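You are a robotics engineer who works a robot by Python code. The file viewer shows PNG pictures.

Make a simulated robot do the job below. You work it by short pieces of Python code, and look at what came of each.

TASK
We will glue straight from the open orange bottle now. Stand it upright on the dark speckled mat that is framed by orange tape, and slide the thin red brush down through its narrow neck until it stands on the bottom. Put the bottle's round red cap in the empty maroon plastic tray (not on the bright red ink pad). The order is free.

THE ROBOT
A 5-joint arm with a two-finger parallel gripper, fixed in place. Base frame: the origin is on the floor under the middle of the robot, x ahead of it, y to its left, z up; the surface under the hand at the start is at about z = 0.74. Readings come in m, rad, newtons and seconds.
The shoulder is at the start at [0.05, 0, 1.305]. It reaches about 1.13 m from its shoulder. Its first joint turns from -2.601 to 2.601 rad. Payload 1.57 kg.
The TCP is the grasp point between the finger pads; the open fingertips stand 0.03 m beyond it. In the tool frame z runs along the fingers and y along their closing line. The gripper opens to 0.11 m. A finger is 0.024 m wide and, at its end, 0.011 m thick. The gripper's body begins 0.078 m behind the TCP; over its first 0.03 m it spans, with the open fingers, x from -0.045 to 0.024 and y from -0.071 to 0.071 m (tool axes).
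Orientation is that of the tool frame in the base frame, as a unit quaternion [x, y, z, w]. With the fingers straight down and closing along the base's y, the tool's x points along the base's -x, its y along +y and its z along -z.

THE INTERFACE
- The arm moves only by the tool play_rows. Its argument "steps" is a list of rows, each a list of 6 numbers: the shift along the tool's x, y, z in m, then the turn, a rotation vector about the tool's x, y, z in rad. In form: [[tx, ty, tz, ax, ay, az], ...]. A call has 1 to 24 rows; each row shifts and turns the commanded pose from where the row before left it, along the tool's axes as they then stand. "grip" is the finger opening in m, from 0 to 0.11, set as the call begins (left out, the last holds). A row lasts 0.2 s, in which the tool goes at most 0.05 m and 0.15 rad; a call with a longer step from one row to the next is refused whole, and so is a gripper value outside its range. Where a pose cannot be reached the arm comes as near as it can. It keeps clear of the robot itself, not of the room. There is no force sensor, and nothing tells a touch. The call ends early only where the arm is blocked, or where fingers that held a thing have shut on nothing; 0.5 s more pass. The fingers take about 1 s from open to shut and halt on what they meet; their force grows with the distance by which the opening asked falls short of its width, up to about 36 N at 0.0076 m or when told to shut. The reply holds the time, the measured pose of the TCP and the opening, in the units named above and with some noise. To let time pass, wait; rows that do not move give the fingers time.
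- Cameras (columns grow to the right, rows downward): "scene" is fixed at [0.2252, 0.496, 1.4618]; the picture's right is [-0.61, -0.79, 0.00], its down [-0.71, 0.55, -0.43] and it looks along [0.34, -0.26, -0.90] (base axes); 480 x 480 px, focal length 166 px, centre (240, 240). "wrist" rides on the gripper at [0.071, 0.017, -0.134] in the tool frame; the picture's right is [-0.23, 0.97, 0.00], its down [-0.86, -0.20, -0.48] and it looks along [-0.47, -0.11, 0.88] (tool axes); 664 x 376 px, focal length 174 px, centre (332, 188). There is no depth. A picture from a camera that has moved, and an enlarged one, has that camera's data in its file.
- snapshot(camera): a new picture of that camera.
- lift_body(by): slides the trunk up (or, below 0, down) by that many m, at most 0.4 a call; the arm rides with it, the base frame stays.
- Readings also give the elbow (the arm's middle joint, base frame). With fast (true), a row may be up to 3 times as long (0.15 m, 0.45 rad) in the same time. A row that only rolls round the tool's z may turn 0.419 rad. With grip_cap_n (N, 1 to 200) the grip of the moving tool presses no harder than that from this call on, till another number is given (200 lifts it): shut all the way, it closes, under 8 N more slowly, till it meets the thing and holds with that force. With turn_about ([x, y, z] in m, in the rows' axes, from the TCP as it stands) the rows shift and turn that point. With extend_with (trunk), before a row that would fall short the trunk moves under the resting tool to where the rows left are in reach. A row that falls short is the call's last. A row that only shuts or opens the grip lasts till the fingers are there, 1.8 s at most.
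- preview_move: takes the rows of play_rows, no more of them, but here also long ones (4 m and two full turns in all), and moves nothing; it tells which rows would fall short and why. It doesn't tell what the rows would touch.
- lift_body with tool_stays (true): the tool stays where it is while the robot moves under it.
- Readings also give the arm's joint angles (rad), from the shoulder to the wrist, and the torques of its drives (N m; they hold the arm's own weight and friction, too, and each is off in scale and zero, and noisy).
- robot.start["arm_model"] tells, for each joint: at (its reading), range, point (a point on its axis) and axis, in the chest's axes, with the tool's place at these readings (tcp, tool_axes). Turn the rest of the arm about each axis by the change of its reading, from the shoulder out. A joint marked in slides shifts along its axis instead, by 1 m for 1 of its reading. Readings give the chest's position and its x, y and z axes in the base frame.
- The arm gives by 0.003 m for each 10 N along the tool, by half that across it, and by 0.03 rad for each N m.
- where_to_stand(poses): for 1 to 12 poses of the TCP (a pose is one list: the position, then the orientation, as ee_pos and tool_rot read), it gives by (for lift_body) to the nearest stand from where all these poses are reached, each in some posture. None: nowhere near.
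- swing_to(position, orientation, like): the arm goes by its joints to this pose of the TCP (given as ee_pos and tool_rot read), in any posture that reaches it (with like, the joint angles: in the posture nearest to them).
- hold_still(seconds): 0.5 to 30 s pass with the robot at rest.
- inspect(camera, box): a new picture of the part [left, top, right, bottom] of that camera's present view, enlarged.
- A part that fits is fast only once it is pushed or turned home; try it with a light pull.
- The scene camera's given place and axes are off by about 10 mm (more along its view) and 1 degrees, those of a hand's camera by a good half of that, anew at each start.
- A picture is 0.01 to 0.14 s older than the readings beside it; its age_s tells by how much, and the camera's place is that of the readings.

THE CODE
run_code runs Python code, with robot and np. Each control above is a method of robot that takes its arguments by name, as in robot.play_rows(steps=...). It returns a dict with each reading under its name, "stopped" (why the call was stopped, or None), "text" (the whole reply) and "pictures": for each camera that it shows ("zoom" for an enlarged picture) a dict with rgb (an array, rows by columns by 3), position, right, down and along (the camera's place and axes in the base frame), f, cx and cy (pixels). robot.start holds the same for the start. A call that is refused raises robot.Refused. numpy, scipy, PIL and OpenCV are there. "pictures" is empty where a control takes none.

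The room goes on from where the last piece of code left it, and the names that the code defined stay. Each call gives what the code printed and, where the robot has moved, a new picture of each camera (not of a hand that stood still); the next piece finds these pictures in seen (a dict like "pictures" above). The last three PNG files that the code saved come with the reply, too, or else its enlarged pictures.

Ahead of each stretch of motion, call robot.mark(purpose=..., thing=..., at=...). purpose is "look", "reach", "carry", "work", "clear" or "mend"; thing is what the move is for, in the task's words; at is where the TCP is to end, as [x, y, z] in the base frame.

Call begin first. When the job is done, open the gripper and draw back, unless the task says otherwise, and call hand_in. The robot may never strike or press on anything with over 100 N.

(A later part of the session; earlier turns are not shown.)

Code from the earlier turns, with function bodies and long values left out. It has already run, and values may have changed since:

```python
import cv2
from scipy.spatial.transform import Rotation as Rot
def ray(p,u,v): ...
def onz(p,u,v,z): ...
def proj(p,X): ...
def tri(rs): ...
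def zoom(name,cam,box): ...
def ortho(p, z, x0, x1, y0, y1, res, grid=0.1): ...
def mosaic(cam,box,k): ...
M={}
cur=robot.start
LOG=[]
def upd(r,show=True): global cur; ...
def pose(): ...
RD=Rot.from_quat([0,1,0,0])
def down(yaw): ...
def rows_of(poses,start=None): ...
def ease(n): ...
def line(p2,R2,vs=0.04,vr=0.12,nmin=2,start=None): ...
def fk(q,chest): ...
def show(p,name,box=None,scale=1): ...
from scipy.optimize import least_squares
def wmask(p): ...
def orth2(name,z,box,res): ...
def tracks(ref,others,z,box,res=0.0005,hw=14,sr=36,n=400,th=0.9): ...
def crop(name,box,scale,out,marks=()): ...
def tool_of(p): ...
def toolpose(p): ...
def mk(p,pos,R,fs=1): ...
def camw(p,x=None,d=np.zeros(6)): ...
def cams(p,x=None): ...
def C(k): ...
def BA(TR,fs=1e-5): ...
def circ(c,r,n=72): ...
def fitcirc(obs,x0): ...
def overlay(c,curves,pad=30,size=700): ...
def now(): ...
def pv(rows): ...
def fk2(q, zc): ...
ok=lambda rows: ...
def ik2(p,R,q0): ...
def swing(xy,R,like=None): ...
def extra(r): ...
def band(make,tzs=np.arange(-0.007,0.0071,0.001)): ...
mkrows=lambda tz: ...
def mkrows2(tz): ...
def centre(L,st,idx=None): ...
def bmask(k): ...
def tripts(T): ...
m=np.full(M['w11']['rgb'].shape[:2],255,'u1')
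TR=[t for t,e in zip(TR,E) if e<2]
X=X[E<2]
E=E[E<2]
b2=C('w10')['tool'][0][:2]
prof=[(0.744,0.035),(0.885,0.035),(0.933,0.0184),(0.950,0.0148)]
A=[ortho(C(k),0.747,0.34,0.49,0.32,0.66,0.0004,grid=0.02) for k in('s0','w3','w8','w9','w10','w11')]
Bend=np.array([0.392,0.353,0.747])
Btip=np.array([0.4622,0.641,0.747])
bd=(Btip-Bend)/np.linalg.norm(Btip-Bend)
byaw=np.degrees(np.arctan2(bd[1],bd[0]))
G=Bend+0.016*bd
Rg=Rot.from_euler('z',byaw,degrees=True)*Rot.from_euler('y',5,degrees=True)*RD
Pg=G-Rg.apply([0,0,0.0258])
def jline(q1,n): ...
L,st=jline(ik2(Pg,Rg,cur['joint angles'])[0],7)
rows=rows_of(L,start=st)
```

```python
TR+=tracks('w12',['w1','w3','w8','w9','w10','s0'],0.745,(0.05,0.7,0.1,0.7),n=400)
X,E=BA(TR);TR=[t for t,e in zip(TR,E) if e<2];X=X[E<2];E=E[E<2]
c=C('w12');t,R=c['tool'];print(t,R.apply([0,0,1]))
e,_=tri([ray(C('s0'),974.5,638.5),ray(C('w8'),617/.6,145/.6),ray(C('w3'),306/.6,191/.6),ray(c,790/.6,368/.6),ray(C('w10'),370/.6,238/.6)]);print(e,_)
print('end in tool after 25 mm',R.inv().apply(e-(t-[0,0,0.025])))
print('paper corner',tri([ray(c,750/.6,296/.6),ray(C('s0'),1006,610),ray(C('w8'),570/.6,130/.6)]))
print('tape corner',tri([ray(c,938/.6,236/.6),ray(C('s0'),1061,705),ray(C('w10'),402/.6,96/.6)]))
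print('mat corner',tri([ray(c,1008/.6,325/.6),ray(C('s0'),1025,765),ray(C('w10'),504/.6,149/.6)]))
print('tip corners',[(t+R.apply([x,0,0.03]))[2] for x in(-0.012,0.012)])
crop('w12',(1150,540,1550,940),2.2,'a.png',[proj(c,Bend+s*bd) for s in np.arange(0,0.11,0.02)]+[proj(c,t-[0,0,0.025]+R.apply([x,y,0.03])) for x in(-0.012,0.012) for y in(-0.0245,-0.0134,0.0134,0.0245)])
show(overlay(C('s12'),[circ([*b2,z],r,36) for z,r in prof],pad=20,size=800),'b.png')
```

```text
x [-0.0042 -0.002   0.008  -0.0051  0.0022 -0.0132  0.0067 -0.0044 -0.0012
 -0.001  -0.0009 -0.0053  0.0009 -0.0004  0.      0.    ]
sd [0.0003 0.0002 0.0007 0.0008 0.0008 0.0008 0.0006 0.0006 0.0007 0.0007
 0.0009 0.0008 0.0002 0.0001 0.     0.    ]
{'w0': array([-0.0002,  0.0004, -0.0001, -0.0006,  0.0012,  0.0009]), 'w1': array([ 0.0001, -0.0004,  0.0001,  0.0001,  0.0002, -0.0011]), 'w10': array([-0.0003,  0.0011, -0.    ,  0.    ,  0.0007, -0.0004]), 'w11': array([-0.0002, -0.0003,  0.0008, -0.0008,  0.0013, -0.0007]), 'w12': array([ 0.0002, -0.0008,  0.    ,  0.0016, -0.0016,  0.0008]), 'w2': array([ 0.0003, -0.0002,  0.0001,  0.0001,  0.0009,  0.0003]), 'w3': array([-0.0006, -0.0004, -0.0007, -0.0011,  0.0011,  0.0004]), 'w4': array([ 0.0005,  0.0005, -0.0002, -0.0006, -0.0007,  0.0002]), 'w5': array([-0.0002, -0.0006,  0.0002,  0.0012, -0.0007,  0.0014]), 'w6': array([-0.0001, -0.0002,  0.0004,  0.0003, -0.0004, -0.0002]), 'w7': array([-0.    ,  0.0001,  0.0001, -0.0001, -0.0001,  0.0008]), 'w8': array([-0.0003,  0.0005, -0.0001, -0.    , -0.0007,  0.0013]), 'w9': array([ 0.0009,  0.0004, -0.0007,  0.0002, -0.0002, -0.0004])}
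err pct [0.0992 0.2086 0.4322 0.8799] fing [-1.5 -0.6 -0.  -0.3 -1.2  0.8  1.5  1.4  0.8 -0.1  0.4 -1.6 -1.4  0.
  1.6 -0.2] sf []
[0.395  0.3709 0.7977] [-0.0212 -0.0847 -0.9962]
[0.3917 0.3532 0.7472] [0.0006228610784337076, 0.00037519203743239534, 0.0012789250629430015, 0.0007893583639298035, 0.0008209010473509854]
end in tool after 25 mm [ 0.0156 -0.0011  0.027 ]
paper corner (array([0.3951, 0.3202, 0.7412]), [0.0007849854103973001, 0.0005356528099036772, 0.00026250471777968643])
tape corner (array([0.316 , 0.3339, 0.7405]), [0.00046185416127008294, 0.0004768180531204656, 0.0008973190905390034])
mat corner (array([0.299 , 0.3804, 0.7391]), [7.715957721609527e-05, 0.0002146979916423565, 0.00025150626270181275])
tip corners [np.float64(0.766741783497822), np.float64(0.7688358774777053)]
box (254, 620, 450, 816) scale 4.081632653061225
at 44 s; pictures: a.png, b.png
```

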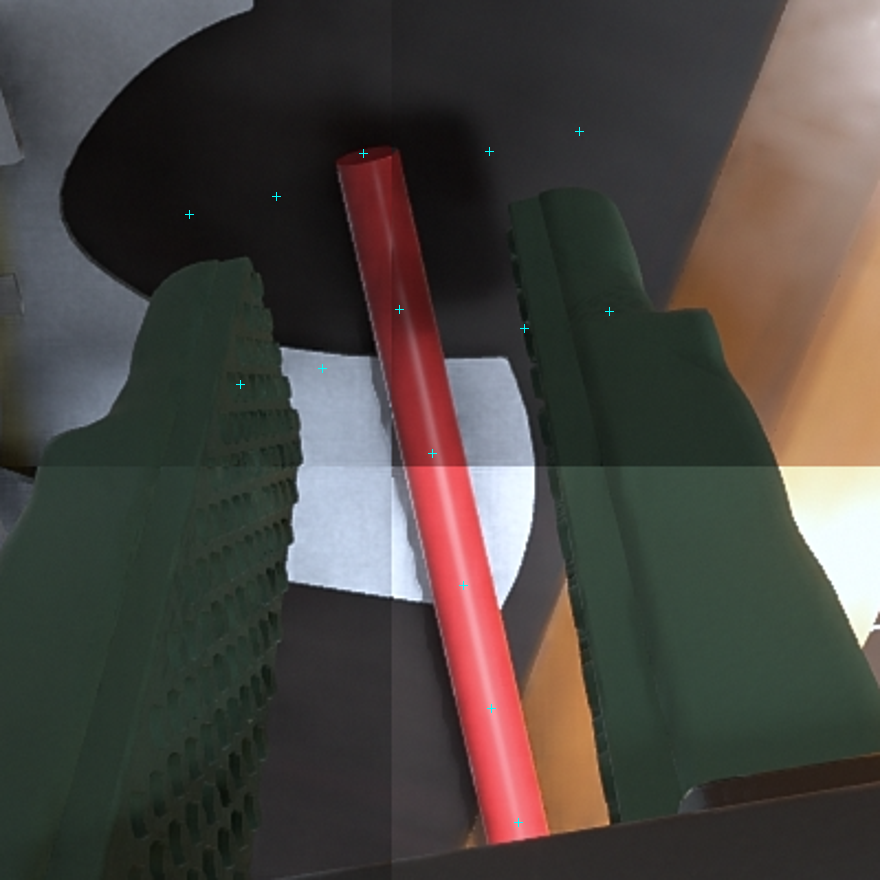

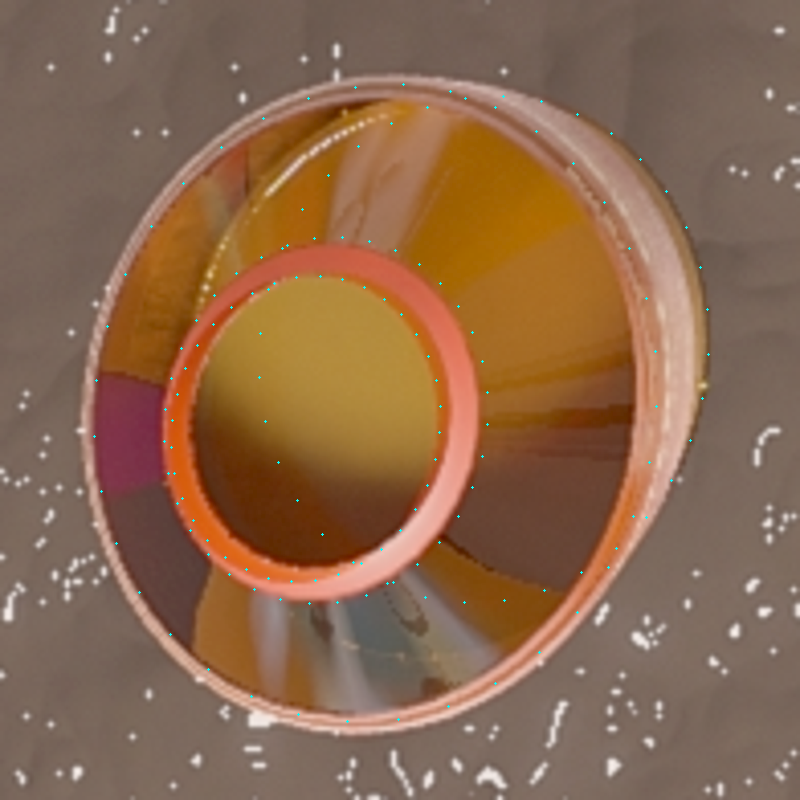

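```python
extra(upd(robot.lift_body(by=-0.0258)));print(cur['chest axes'])
def wz(name):
    p=robot.inspect(camera='wrist',box=[249,140,415,234])['pictures']['zoom'];p['rd']=LOG[-1];M[name]=p;return p
if cur['chest position'][2]<1.0103:
    extra(upd(robot.play_rows(steps=[[0]*6],grip=0.0,grip_cap_n=32)));print(cur['chest axes'])
show(wz('w13'),'a.png',scale=2)
M['s13']=mosaic('scene',[160,210,320,370],6);M['s13']['rd']=LOG[-1];show(M['s13'],'b.png')
```

```text
t 45.3 pos [0.3949, 0.3709, 0.7722] rot [-0.615, 0.788, -0.028, -0.034] open 0.0268 q [-0.841, 0.0, 0.0, 0.005, -0.042, -1.648, -0.487] tq [-0.29, -0.03, 0.03, -1.16, 0.0, -0.33, 0.02] chest [-0.0005, -0.0005, 1.0103] stopped None
[[1.0, 0.0, 0.0007], [0.0, 1.0, 0.0004], [-0.0007, -0.0004, 1.0]]
at 45 s; pictures: scene, wrist, a.png, b.png
```

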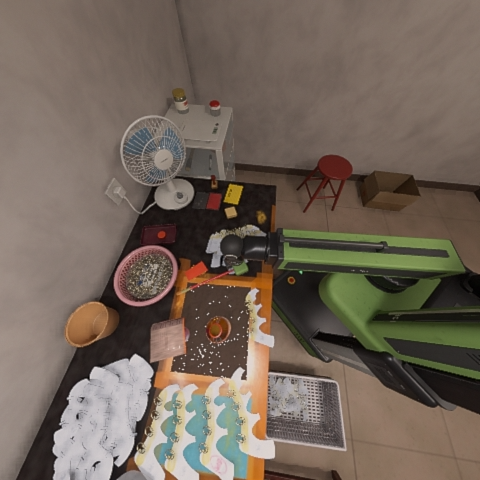

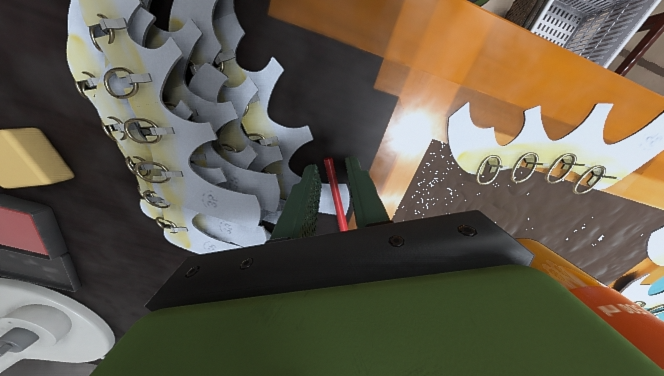

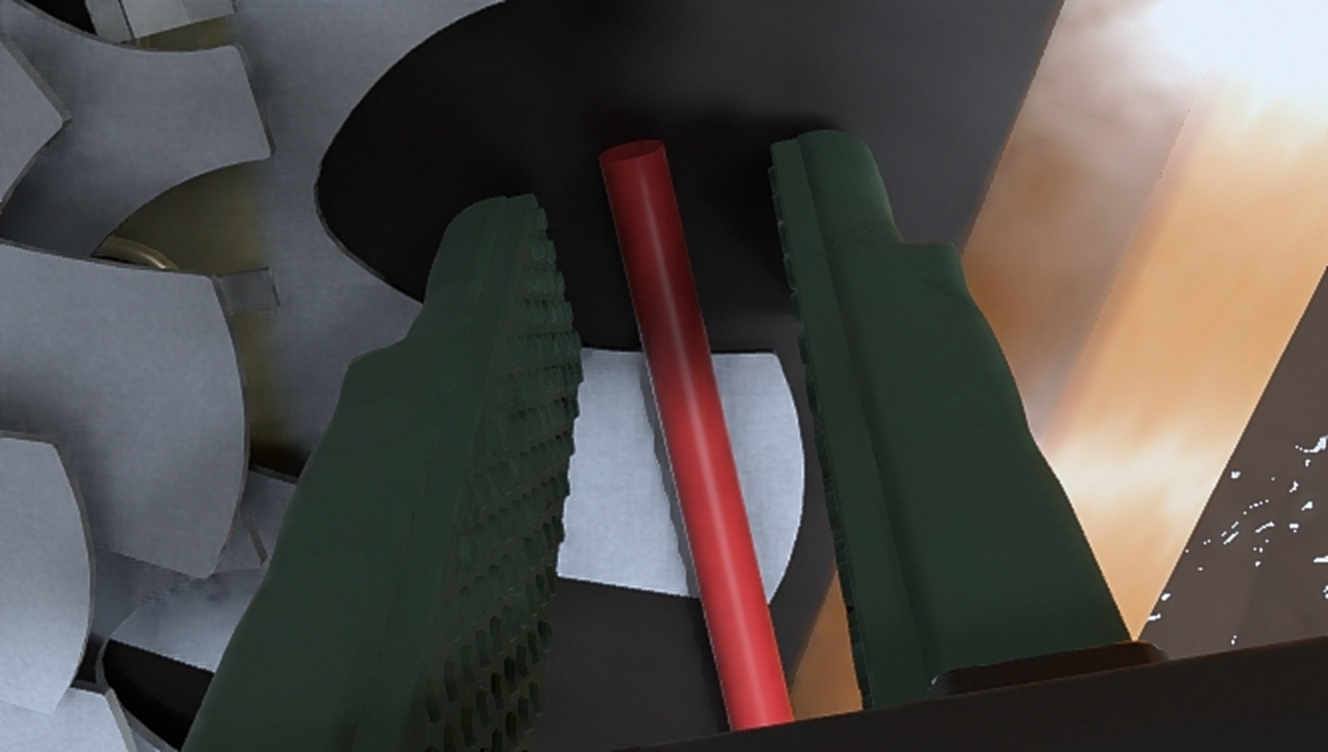

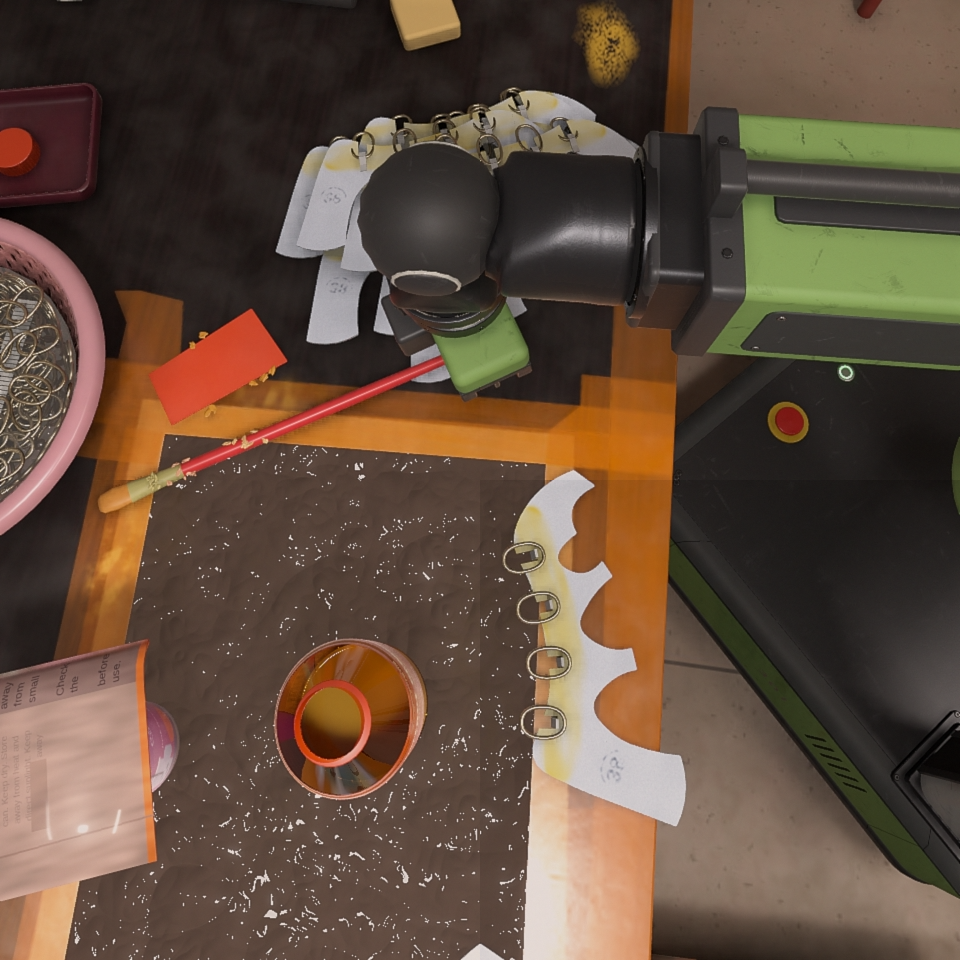

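```python
extra(upd(robot.play_rows(steps=[[0]*6],grip=0.0,grip_cap_n=34)));print(cur['chest axes'])
show(wz('w14'),'a.png',scale=2)
M['s14']=mosaic('scene',[160,210,320,370],6);M['s14']['rd']=LOG[-1];show(M['s14'],'b.png')
```

```text
t 46.1 pos [0.3954, 0.3688, 0.7731] rot [-0.616, 0.787, -0.028, -0.03] open 0.0073 q [-0.84, 0.0, 0.0, 0.003, -0.044, -1.641, -0.489] tq [-0.44, -0.05, 0.01, -1.7, 0.47, -0.36, -0.01] chest [-0.0002, -0.0005, 1.0105] stopped None
[[1.0, 0.0, 0.0004], [0.0, 1.0, 0.0003], [-0.0004, -0.0003, 1.0]]
at 46 s; pictures: scene, wrist, a.png, b.png
```

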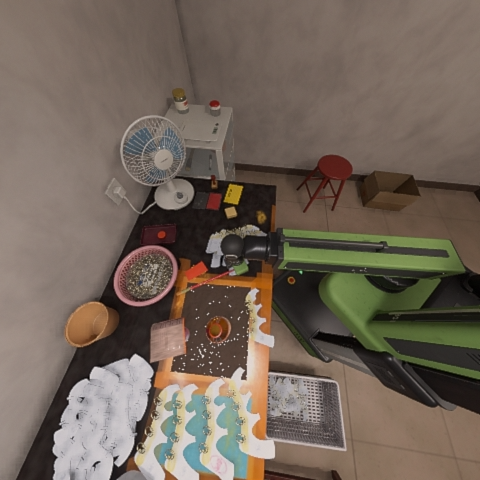

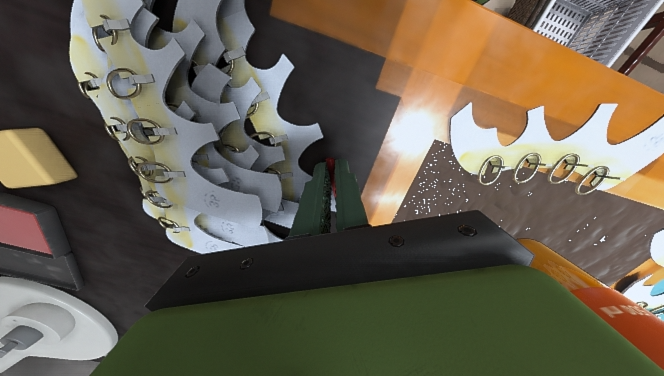

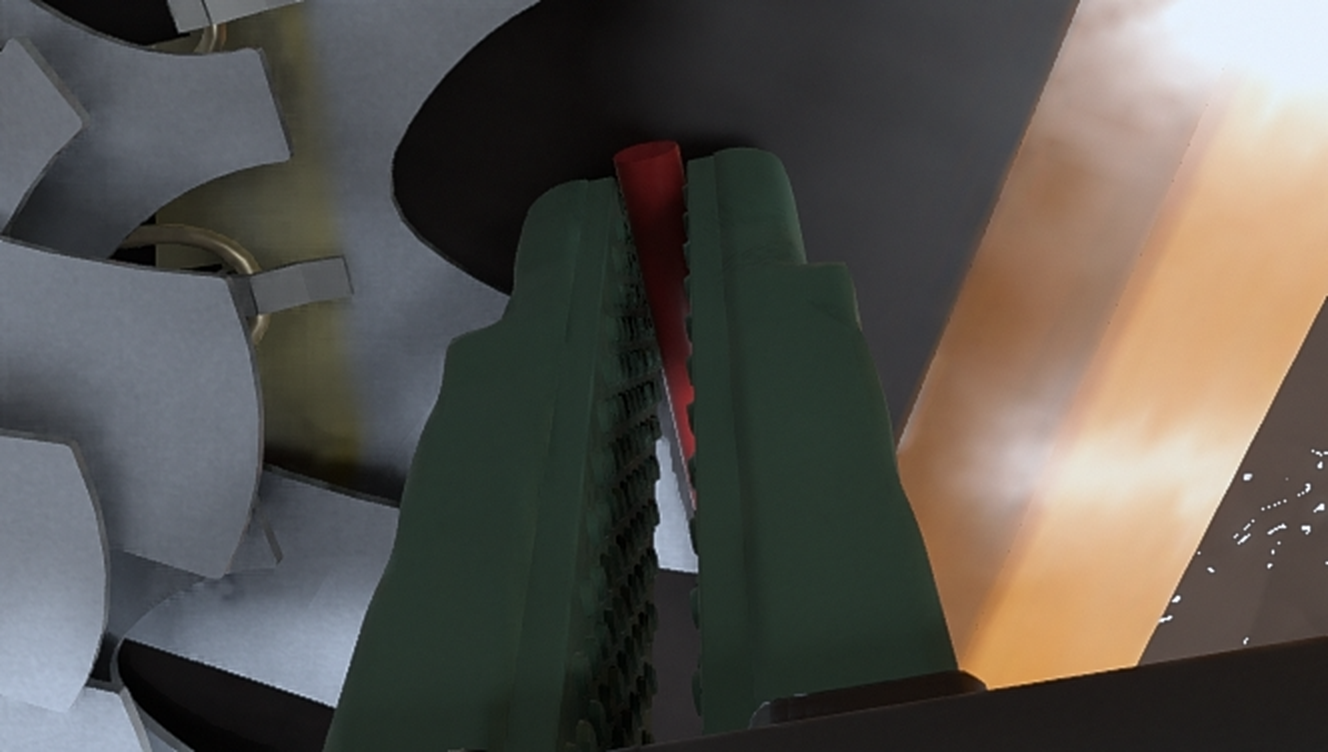

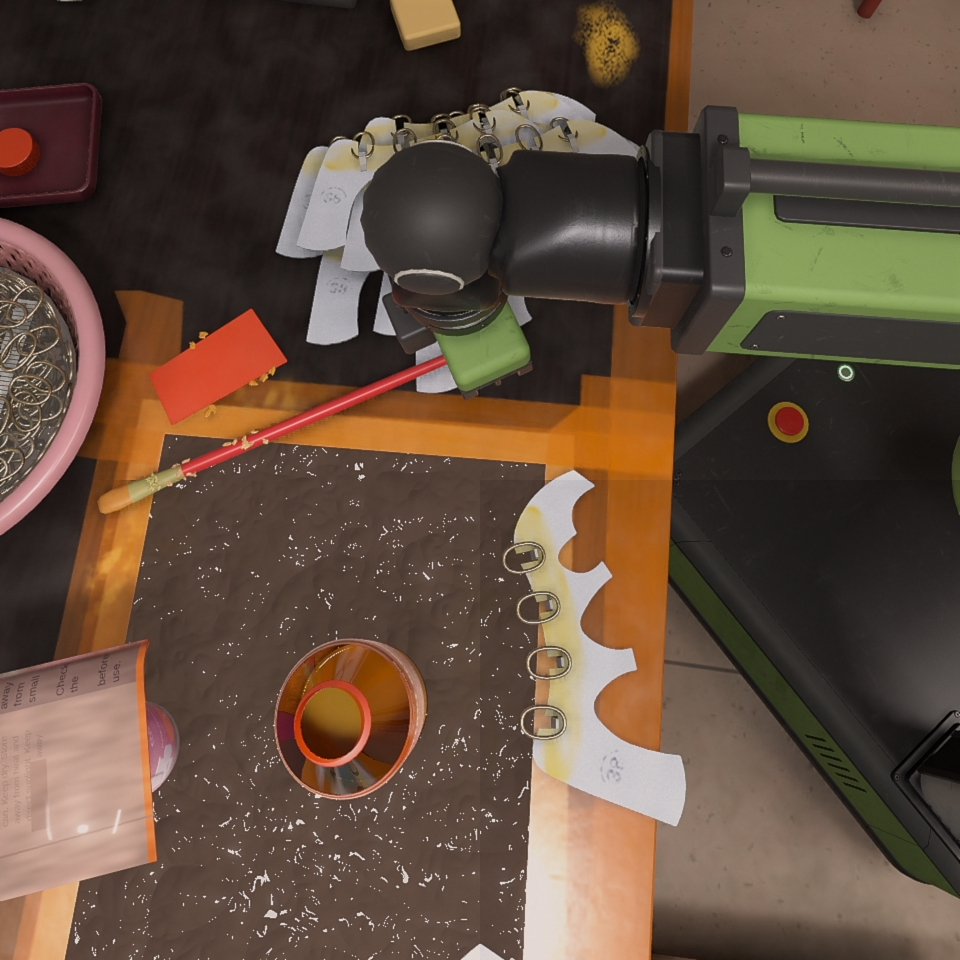

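```python
def rimobs(k,c0,r0):
    c=C(k);rgb=cv2.GaussianBlur(c['rgb'],(0,0),1).astype(float);out=[]
    m=wmask(c) if k[0]=='w' else None
    for a in np.linspace(0,2*np.pi,72,endpoint=False):
        rs=np.arange(r0+0.008,r0-0.008,-0.0002);uv=np.array([proj(c,c0+r*np.array([np.cos(a),np.sin(a),0])) for r in rs])
        if (uv<2).any() or (uv[:,0]>rgb.shape[1]-3).any() or (uv[:,1]>rgb.shape[0]-3).any(): continue
        px=rgb[uv[:,1].astype(int),uv[:,0].astype(int)]
        pk=(px[:,0]>110)&(px[:,0]>px[:,1]+20)&(px[:,2]>px[:,1]-5)
        if pk[:8].any() or not pk[-10:].all(): continue
        out.append((c,*uv[pk.argmax()]))
    return out
ob=sum([rimobs(k,np.array([0.581,0.681,0.819]),0.1193) for k in('s0','w3','w5','w6')],[]);print(len(ob))
def ftor(x):
    P=circ(x[:3],x[3],720);r=[]
    for c,u,v in ob:
        o,d=ray(c,u,v);r.append(np.linalg.norm(np.cross(P-o,d),axis=1).min()-x[4])
    return np.array(r)
s=least_squares(ftor,[0.581,0.681,0.819,0.111,0.008],loss='cauchy',f_scale=0.0005);print(s.x,np.percentile(np.abs(s.fun),[50,90]))
BK=s.x
for ds,rad in((0,0.004),(0.004,0.006),(0.01,0.007),(0.02,0.007),(0.04,0.007)):
    print(ds,np.linalg.norm((Btip-ds*bd)[:2]-BK[:2])-BK[3]-BK[4]-rad)
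```

```text
158
[0.5792 0.6807 0.8217 0.1075 0.0103] [0.0003 0.0011]
0 0.0017780106518688037
0.004 0.0019681328598143977
0.01 0.004415983589947271
0.02 0.010558834942730855
0.04 0.024104321558547276
at 46 s; pictures: none, as the robot has not moved
```

```python
robot.mark(purpose='carry',thing='the thin red brush',at=[0.269,0.544,1.27])
extra(upd(robot.lift_body(by=0.04)))
show(wz('w15'),'a.png',scale=1.5)
M['s15']=mosaic('scene',[160,210,320,370],6);M['s15']['rd']=LOG[-1]
t,R=fk2(cur['joint angles'],cur['chest position'][2]);print(t,toolpose(M['w15'])[0])
Et=np.array([0.0145,0,0.0265]);dt=np.array([-np.cos(0.083),0,-np.sin(0.083)]);BL=np.linalg.norm(Btip-Bend)
crop('s15',(40,260,560,600),2,'b.png',[proj(C('s15'),t+R.apply(Et+s*dt)) for s in np.linspace(0,BL,7)])
```

```text
t 47.1 pos [0.3944, 0.371, 0.8132] rot [-0.615, 0.787, -0.027, -0.033] open 0.0071 q [-0.841, 0.0, 0.0, 0.003, -0.042, -1.648, -0.487] tq [-0.23, -0.02, 0.04, 0.1, -0.07, -0.05, 0.01] chest [0.001, -0.0002, 1.0483] stopped None
[0.394  0.3696 0.8112] [0.3949 0.3705 0.8124]
at 47 s; pictures: scene, wrist, a.png, b.png
```

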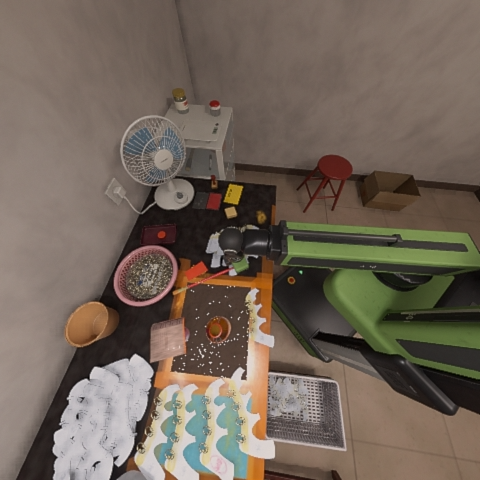

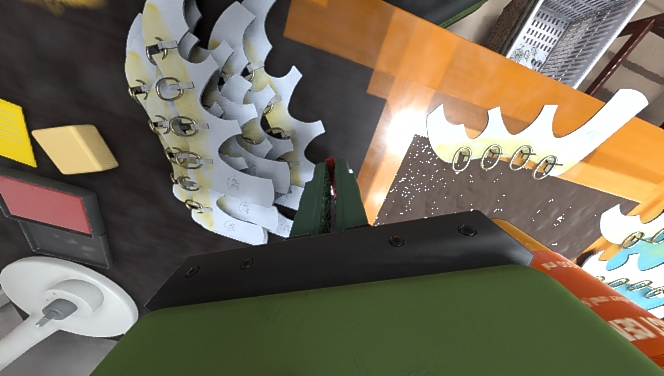

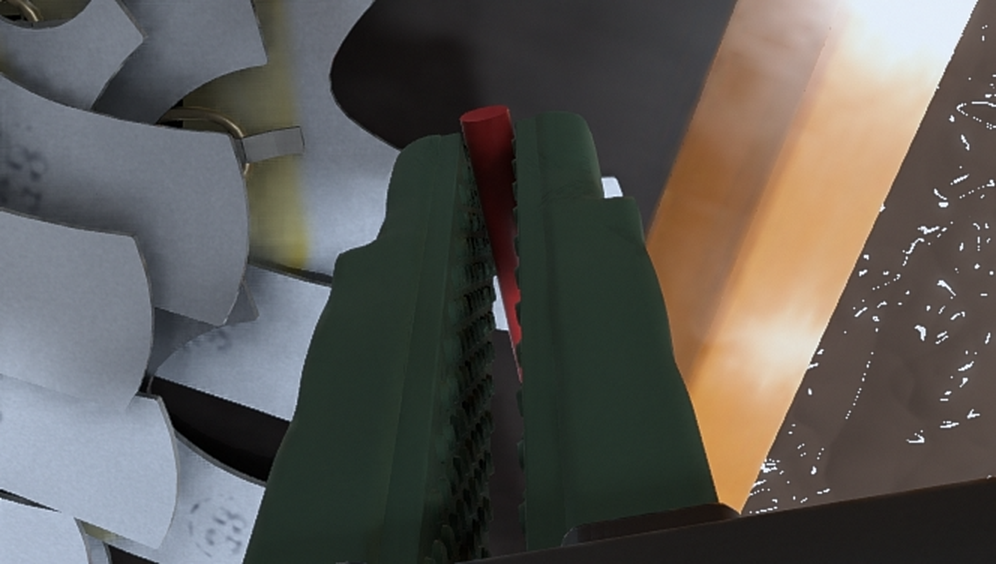

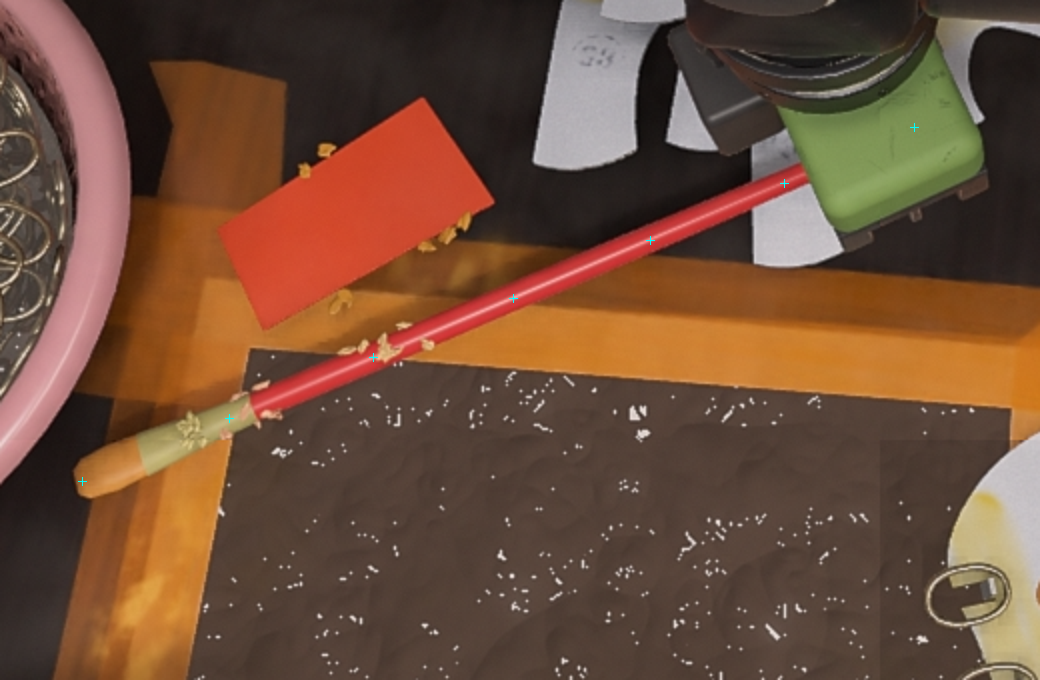

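```python
BAG=np.array([[0.3469,0.6286,0.87],[0.2566,0.6697,0.886],[0.2986,0.7595,0.886],[0.3884,0.718,0.87]])
def brush_pts(t,R): return np.array([t+R.apply(Et+s*dt) for s in np.linspace(0,BL,30)])
def clear_(P):
    bag=np.concatenate([np.linspace(BAG[i],BAG[(i+1)%4],20) for i in range(4)])
    d=np.linalg.norm(P[:,None,:2]-bag[None,:,:2],axis=2).min(1);dbag=np.hypot(d,np.maximum(0,P[:,2]-0.89)).min()
    dbk=np.hypot(np.linalg.norm(P[:,:2]-BK[:2],axis=1)-BK[3],P[:,2]-BK[2]).min()-BK[4]
    r=np.linalg.norm(P[:,:2]-b2,axis=1)
    db=min(np.hypot(np.maximum(0,r-0.019),np.maximum(0,P[:,2]-0.95)).min(),np.hypot(np.maximum(0,r-0.036),np.maximum(0,P[:,2]-0.91)).min())
    return np.array([dbag,dbk,db])
q1=list(cur['joint angles']);q1[3]=0.008;q1[4]=0.15;q1[5]=-1.63;q1[6]=-0.48
t1,R1=fk2(q1,cur['chest position'][2]);print(brush_pts(t1,R1)[-1],np.min([clear_(brush_pts(t1+[0,0,h],R1)) for h in np.linspace(0,0.21,30)],0))
swing(t1[:2],R1)
t1,R1=fk2(cur['joint angles'],cur['chest position'][2]);cl=np.min([clear_(brush_pts(t1+[0,0,h],R1)) for h in np.linspace(0,0.21,30)],0);print(cl)
M['s16']=mosaic('scene',[130,210,290,370],6);M['s16']['rd']=LOG[-1];wz('w16')
if cl.min()>0.02 and cur['opening']>0.005:
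    extra(upd(robot.lift_body(by=1.26-cur['chest position'][2])))
show(wz('w17'),'a.png',scale=1.5)
M['s17']=mosaic('scene',[100,210,340,370],6);M['s17']['rd']=LOG[-1]
t,R=fk2(cur['joint angles'],cur['chest position'][2]);print(t,toolpose(M['w17'])[0])
crop('s17',(0,100,900,700),1.5,'b.png',[proj(C('s17'),t+R.apply(Et+s*dt)) for s in np.linspace(0,BL,7)])
```

```text
[0.4346 0.6793 0.8163] [0.0582 0.0269 0.1117]
goal [0.3663 0.4068 0.8134] [-0.841  0.     0.     0.008  0.15  -1.63  -0.48 ]
t 48.1 pos [0.3661, 0.4064, 0.8138] rot [-0.613, 0.786, 0.068, -0.041] open 0.0071 q [-0.841, 0.0, 0.0, 0.007, 0.148, -1.627, -0.478] tq [0.04, -0.02, 0.0, 0.31, 0.18, -0.12, -0.03] chest [0.001, -0.0003, 1.048] stopped None
[0.0592 0.0261 0.1123]
t 51.0 pos [0.3654, 0.4061, 1.0262] rot [-0.613, 0.786, 0.068, -0.041] open 0.0071 q [-0.841, 0.0, 0.0, 0.009, 0.148, -1.628, -0.48] tq [0.35, -0.04, 0.02, 0.35, 0.18, -0.16, -0.04] chest [0.0004, 0.0005, 1.2619] stopped None
[0.3676 0.4076 1.0269] [0.3653 0.4064 1.0254]
at 51 s; pictures: scene, wrist, a.png, b.png
```

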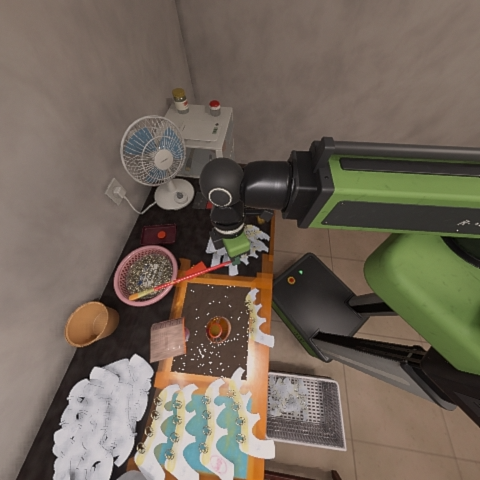

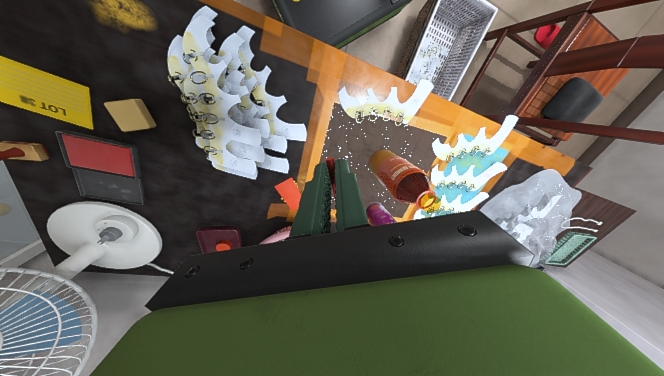

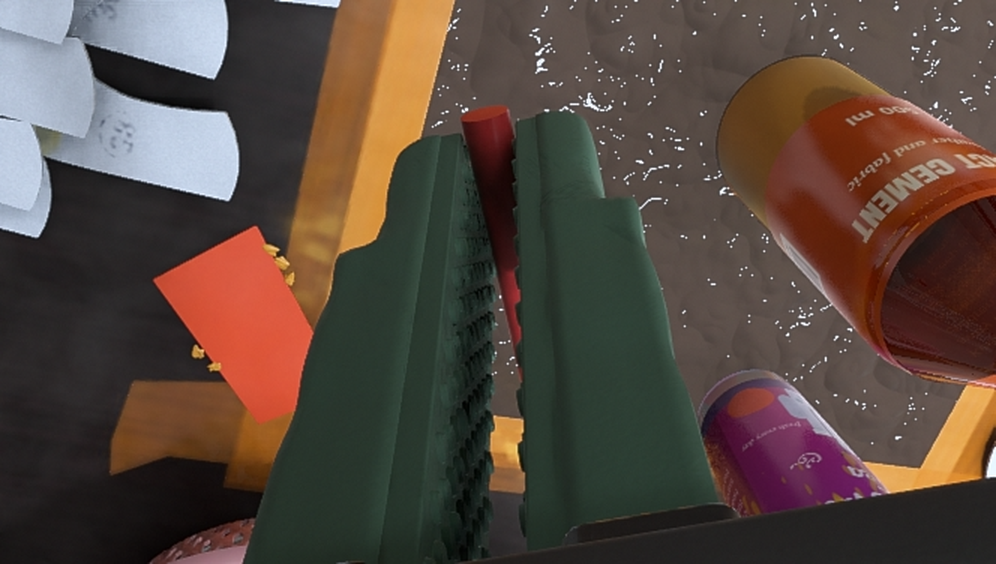

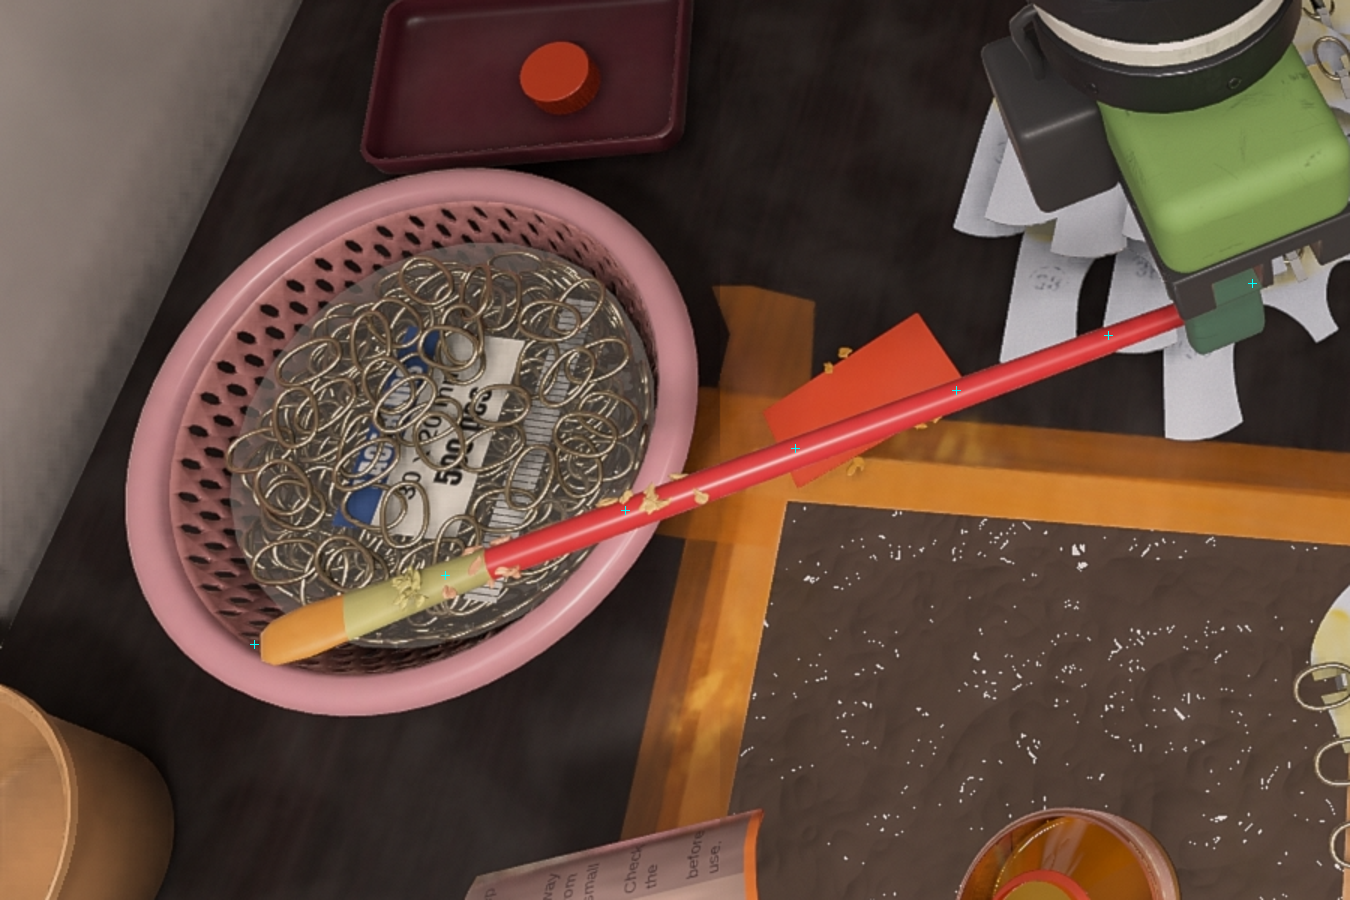

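```python
def upright(dt,Et,heading,xy):
    h=np.array([np.cos(np.radians(heading)),np.sin(np.radians(heading)),0])
    zt=np.array([0,0,1.])-dt*dt[2];zt/=np.linalg.norm(zt)
    A=np.stack([dt,zt,np.cross(dt,zt)],1);B=np.stack([[0,0,-1],h,np.cross([0,0,-1],h)],1)
    R=Rot.from_matrix(B@A.T);return np.array(xy)-R.apply(Et)[:2],R
ob=[(C('s12'),254+u/4.0816,620+v/4.0816) for u,v in[(162,440),(480,410),(333,242),(305,601)]]+[(C('w11'),1144+u/2.1277,384+v/2.1277) for u,v in[(276,523),(528,523),(401,402),(402,645)]]
print(fitcirc(ob,[0.25,0.56,0.933,0.018]),b2)
zc=cur['chest position'][2]
for hd in (135,138,141):
    xy,Rh=upright(dt,Et,hd,b2);p=np.array([*xy,zc+Rh.apply([0,0,0.238])[2]])
    qh,_=ik2(p,Rh,[-0.77,0,0,0.03,1.65,-1.6,1.57]);q0=np.array(cur['joint angles'])
    PP=[brush_pts(*fk2(q0+(np.array(qh)-q0)*s,zc)) for s in np.linspace(0,1,41)]
    print(hd,p,np.round(qh,3),np.min([clear_(P) for P in PP],0),min(P[-1,2] for P in PP),PP[-1][-1])
```

```text
(array([0.251 , 0.5629, 0.9308, 0.018 ]), np.float64(0.0001701923391311845)) [0.2506 0.562 ]
135 [0.2684 0.5442 1.2816] [-0.773  0.     0.     0.019  1.654 -1.583  1.572] [0.0857 0.1387 0.0368] 0.9570477360378632 [0.2506 0.562  1.0018]
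138 [0.2693 0.5452 1.2816] [-0.774  0.     0.     0.033  1.654 -1.635  1.576] [0.0829 0.1363 0.0365] 0.9553437672202494 [0.2506 0.562  1.0018]
141 [0.2702 0.5462 1.2816] [-0.776  0.     0.     0.047  1.654 -1.685  1.58 ] [0.0798 0.1342 0.0362] 0.9537345246271307 [0.2506 0.562  1.0018]
at 51 s; pictures: none, as the robot has not moved
```

```python
b2=np.array([0.2508,0.5625])
xy,Rh=upright(dt,Et,138,b2)
swing(xy,Rh,like=[-0.774,0,0,0.033,1.654,-1.635,1.576])
show(wz('w18'),'a.png',scale=1.5)
M['s18']=mosaic('scene',[130,270,290,430],6);M['s18']['rd']=LOG[-1]
t,R=fk2(cur['joint angles'],cur['chest position'][2]);print(t,toolpose(M['w18'])[0],brush_pts(t,R)[[0,-1]])
crop('s18',(0,0,960,960),1.3,'b.png',[proj(C('s18'),t+R.apply(Et+s*dt)) for s in np.linspace(0,BL,7)])
```

```text
goal [0.2695 0.5456 1.2816] [-0.774  0.     0.     0.033  1.654 -1.634  1.576]
Traceback (most recent call last):
  File "code42", line 3, in <module>
    swing(xy,Rh,like=[-0.774,0,0,0.033,1.654,-1.635,1.576])
    ~~~~~^^^^^^^^^^^^^^^^^^^^^^^^^^^^^^^^^^^^^^^^^^^^^^^^^^
  File "code23", line 9, in swing
    r=upd(robot.swing_to(position=[float(v) for v in p],orientation=[float(v) for v in R.as_quat()],like=q));extra(r);return r
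          ~~~~~~~~~~~~~~^^^^^^^^^^^^^^^^^^^^^^^^^^^^^^^^^^^^^^^^^^^^^^^^^^^^^^^^^^^^^^^^^^^^^^^^^^^^^^^^^^^
Refused: it found no way there; nothing moved
at 51 s; pictures: scene, wrist
```

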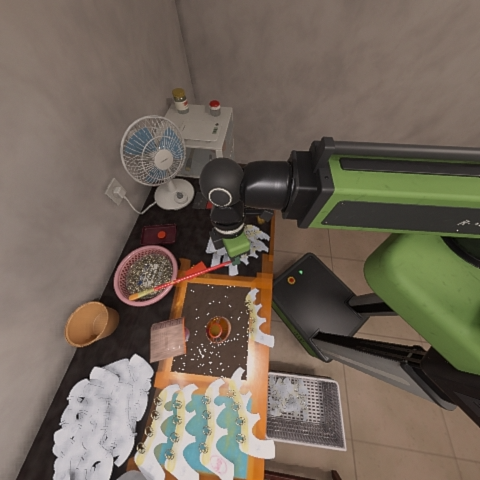

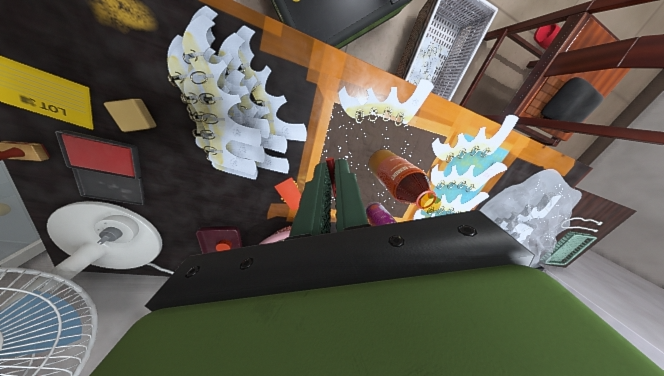

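```python
qh=[-0.774,0,0,0.033,1.654,-1.634,1.576]
qh,_=ik2(np.array([*xy,zc+Rh.apply([0,0,0.238])[2]]),Rh,qh)
L,st=jline(qh,23);rows=rows_of(L,start=st);print(np.linalg.norm(np.array(rows)[:,3:],axis=1).max(),pv(rows))
Lc=centre(L,st)
```

```text
0.13629646302120904 every row is in reach
off [-0.4 -0.4 -0.   0.2  0.8  1.   0.8  0.4  0.6  0.4  0.4  0.  -0.6 -1.2
 -1.  -1.8 -1.6 -1.4 -1.2 -0.8 -2.2 -2.2 -0.8] wid [ 5.2  5.2  5.2  5.6  5.6  5.6  5.6  6.   6.4  6.4  6.8  6.8  7.2  7.2
  8.   7.6  8.   8.   8.   8.4  9.6 11.6  8. ]
at 51 s; pictures: scene, wrist
```

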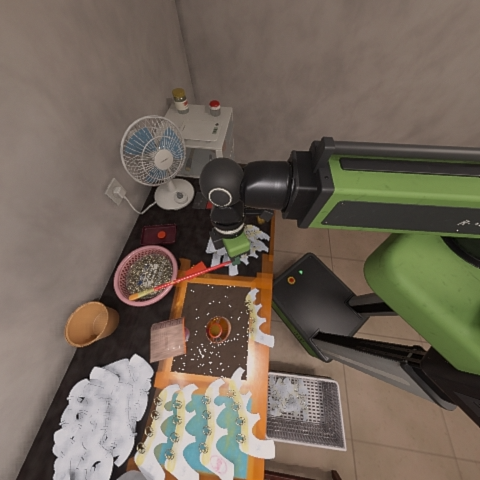

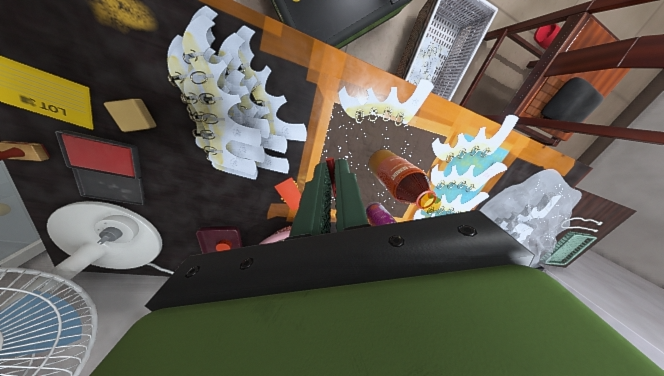

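```python
extra(upd(robot.play_rows(steps=rows)))
def look(n,box=(0,0,960,960),sc=1.3):
    show(wz('w%d'%n),'a.png',scale=1.5);k='s%d'%n
    M[k]=mosaic('scene',[130,270,290,430],6);M[k]['rd']=LOG[-1]
    t,R=fk2(cur['joint angles'],cur['chest position'][2]);print(t,toolpose(M['w%d'%n])[0],brush_pts(t,R)[[0,-1]],brush_pts(*toolpose(M['w%d'%n]))[[0,-1]])
    crop(k,box,sc,'b.png',[proj(C(k),t+R.apply(Et+s*dt)) for s in np.linspace(0,BL,7)])
look(18)
```

```text
t 56.0 pos [0.2699, 0.5439, 1.2819] rot [-0.242, -0.63, -0.264, 0.689] open 0.0071 q [-0.773, 0.0, 0.0, 0.033, 1.658, -1.637, 1.576] tq [0.28, -0.04, 0.04, -0.27, 1.01, 0.02, 0.0] chest [0.0007, 0.0002, 1.261] stopped None
[0.2695 0.5446 1.2817] [0.269  0.5443 1.2816] [[0.2508 0.5614 1.2984]
 [0.25   0.5623 1.002 ]] [[0.2503 0.5611 1.2984]
 [0.2495 0.5622 1.002 ]]
at 56 s; pictures: scene, wrist, a.png, b.png
```

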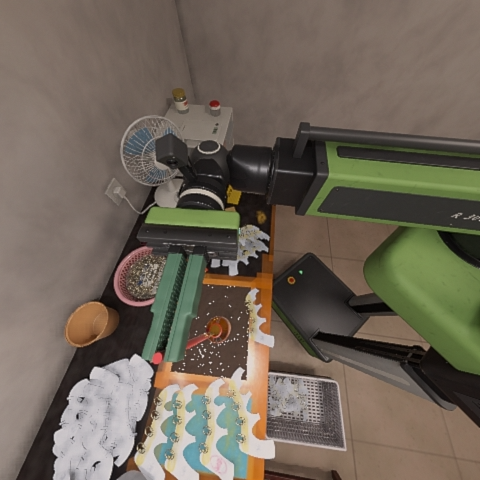

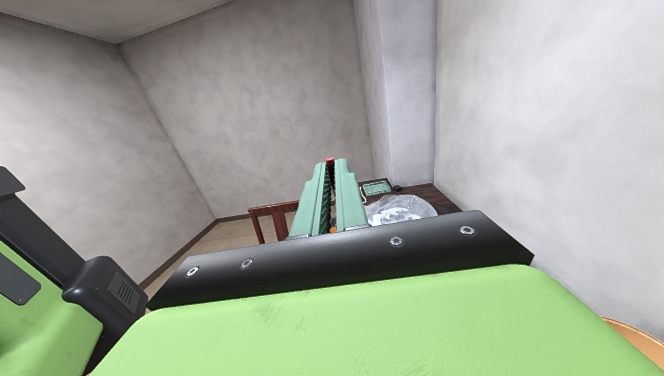

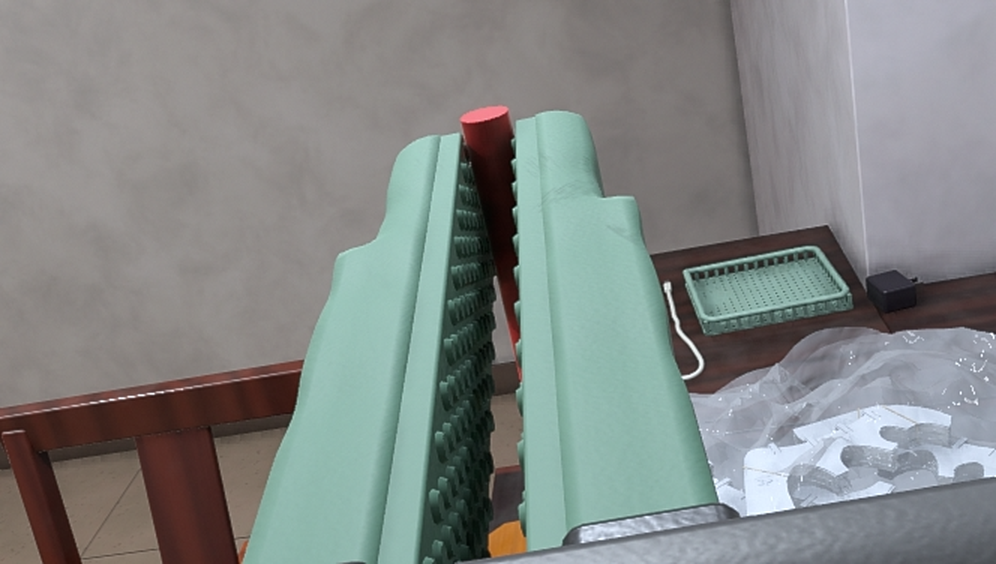

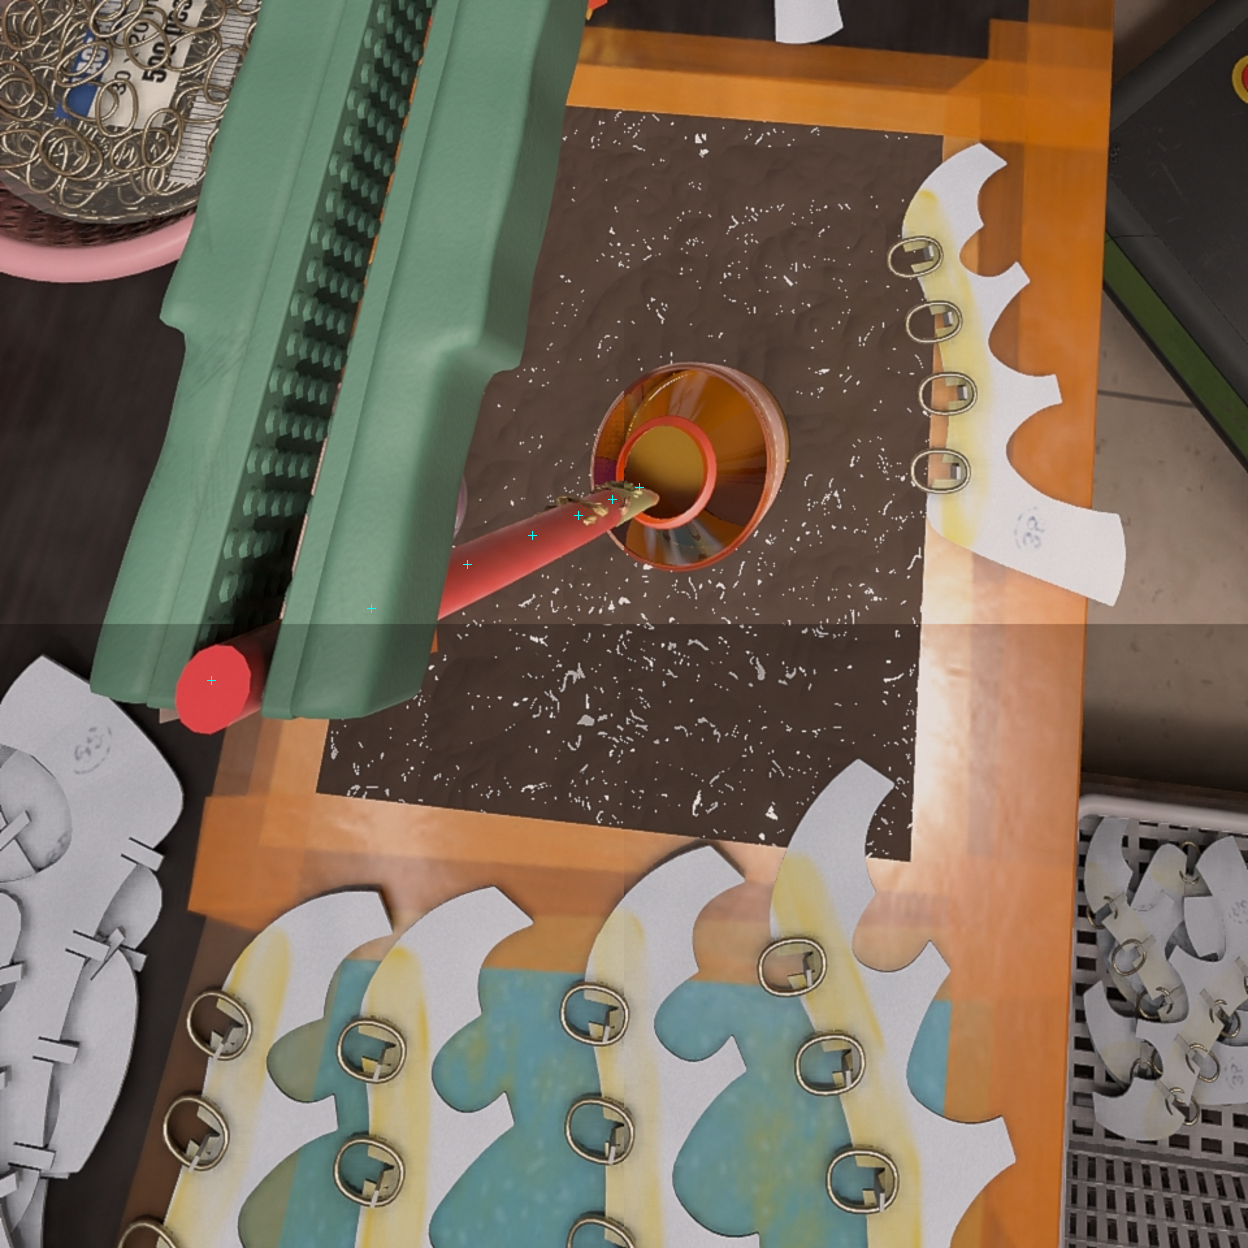

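```python
def tipview(k,ztip,zs=(0.0,0.012,0.025,0.058)):
    c=C(k);ims=[]
    for dz in zs:
        a=ortho(c,ztip+dz,b2[0]-0.025,b2[0]+0.025,b2[1]-0.025,b2[1]+0.025,0.0001,grid=0)[:500,:500].copy();a=(255*(a/255.)**0.8).astype('u1')
        cv2.drawMarker(a,(250,250),(0,255,255),cv2.MARKER_CROSS,16,1)
        for r in(50,130): cv2.circle(a,(250,250),r,(0,255,255),1)
        cv2.putText(a,'z=%.3f'%(ztip+dz),(5,20),0,0.6,(255,255,0),1);ims.append(a)
    return np.vstack([np.hstack(ims[:2]),np.hstack(ims[2:])])
show(tipview('s18',1.002),'a.png',scale=1.3)
crop('s18',(400,300,580,440),7,'b.png')
```

```text
at 56 s; pictures: a.png, b.png
```

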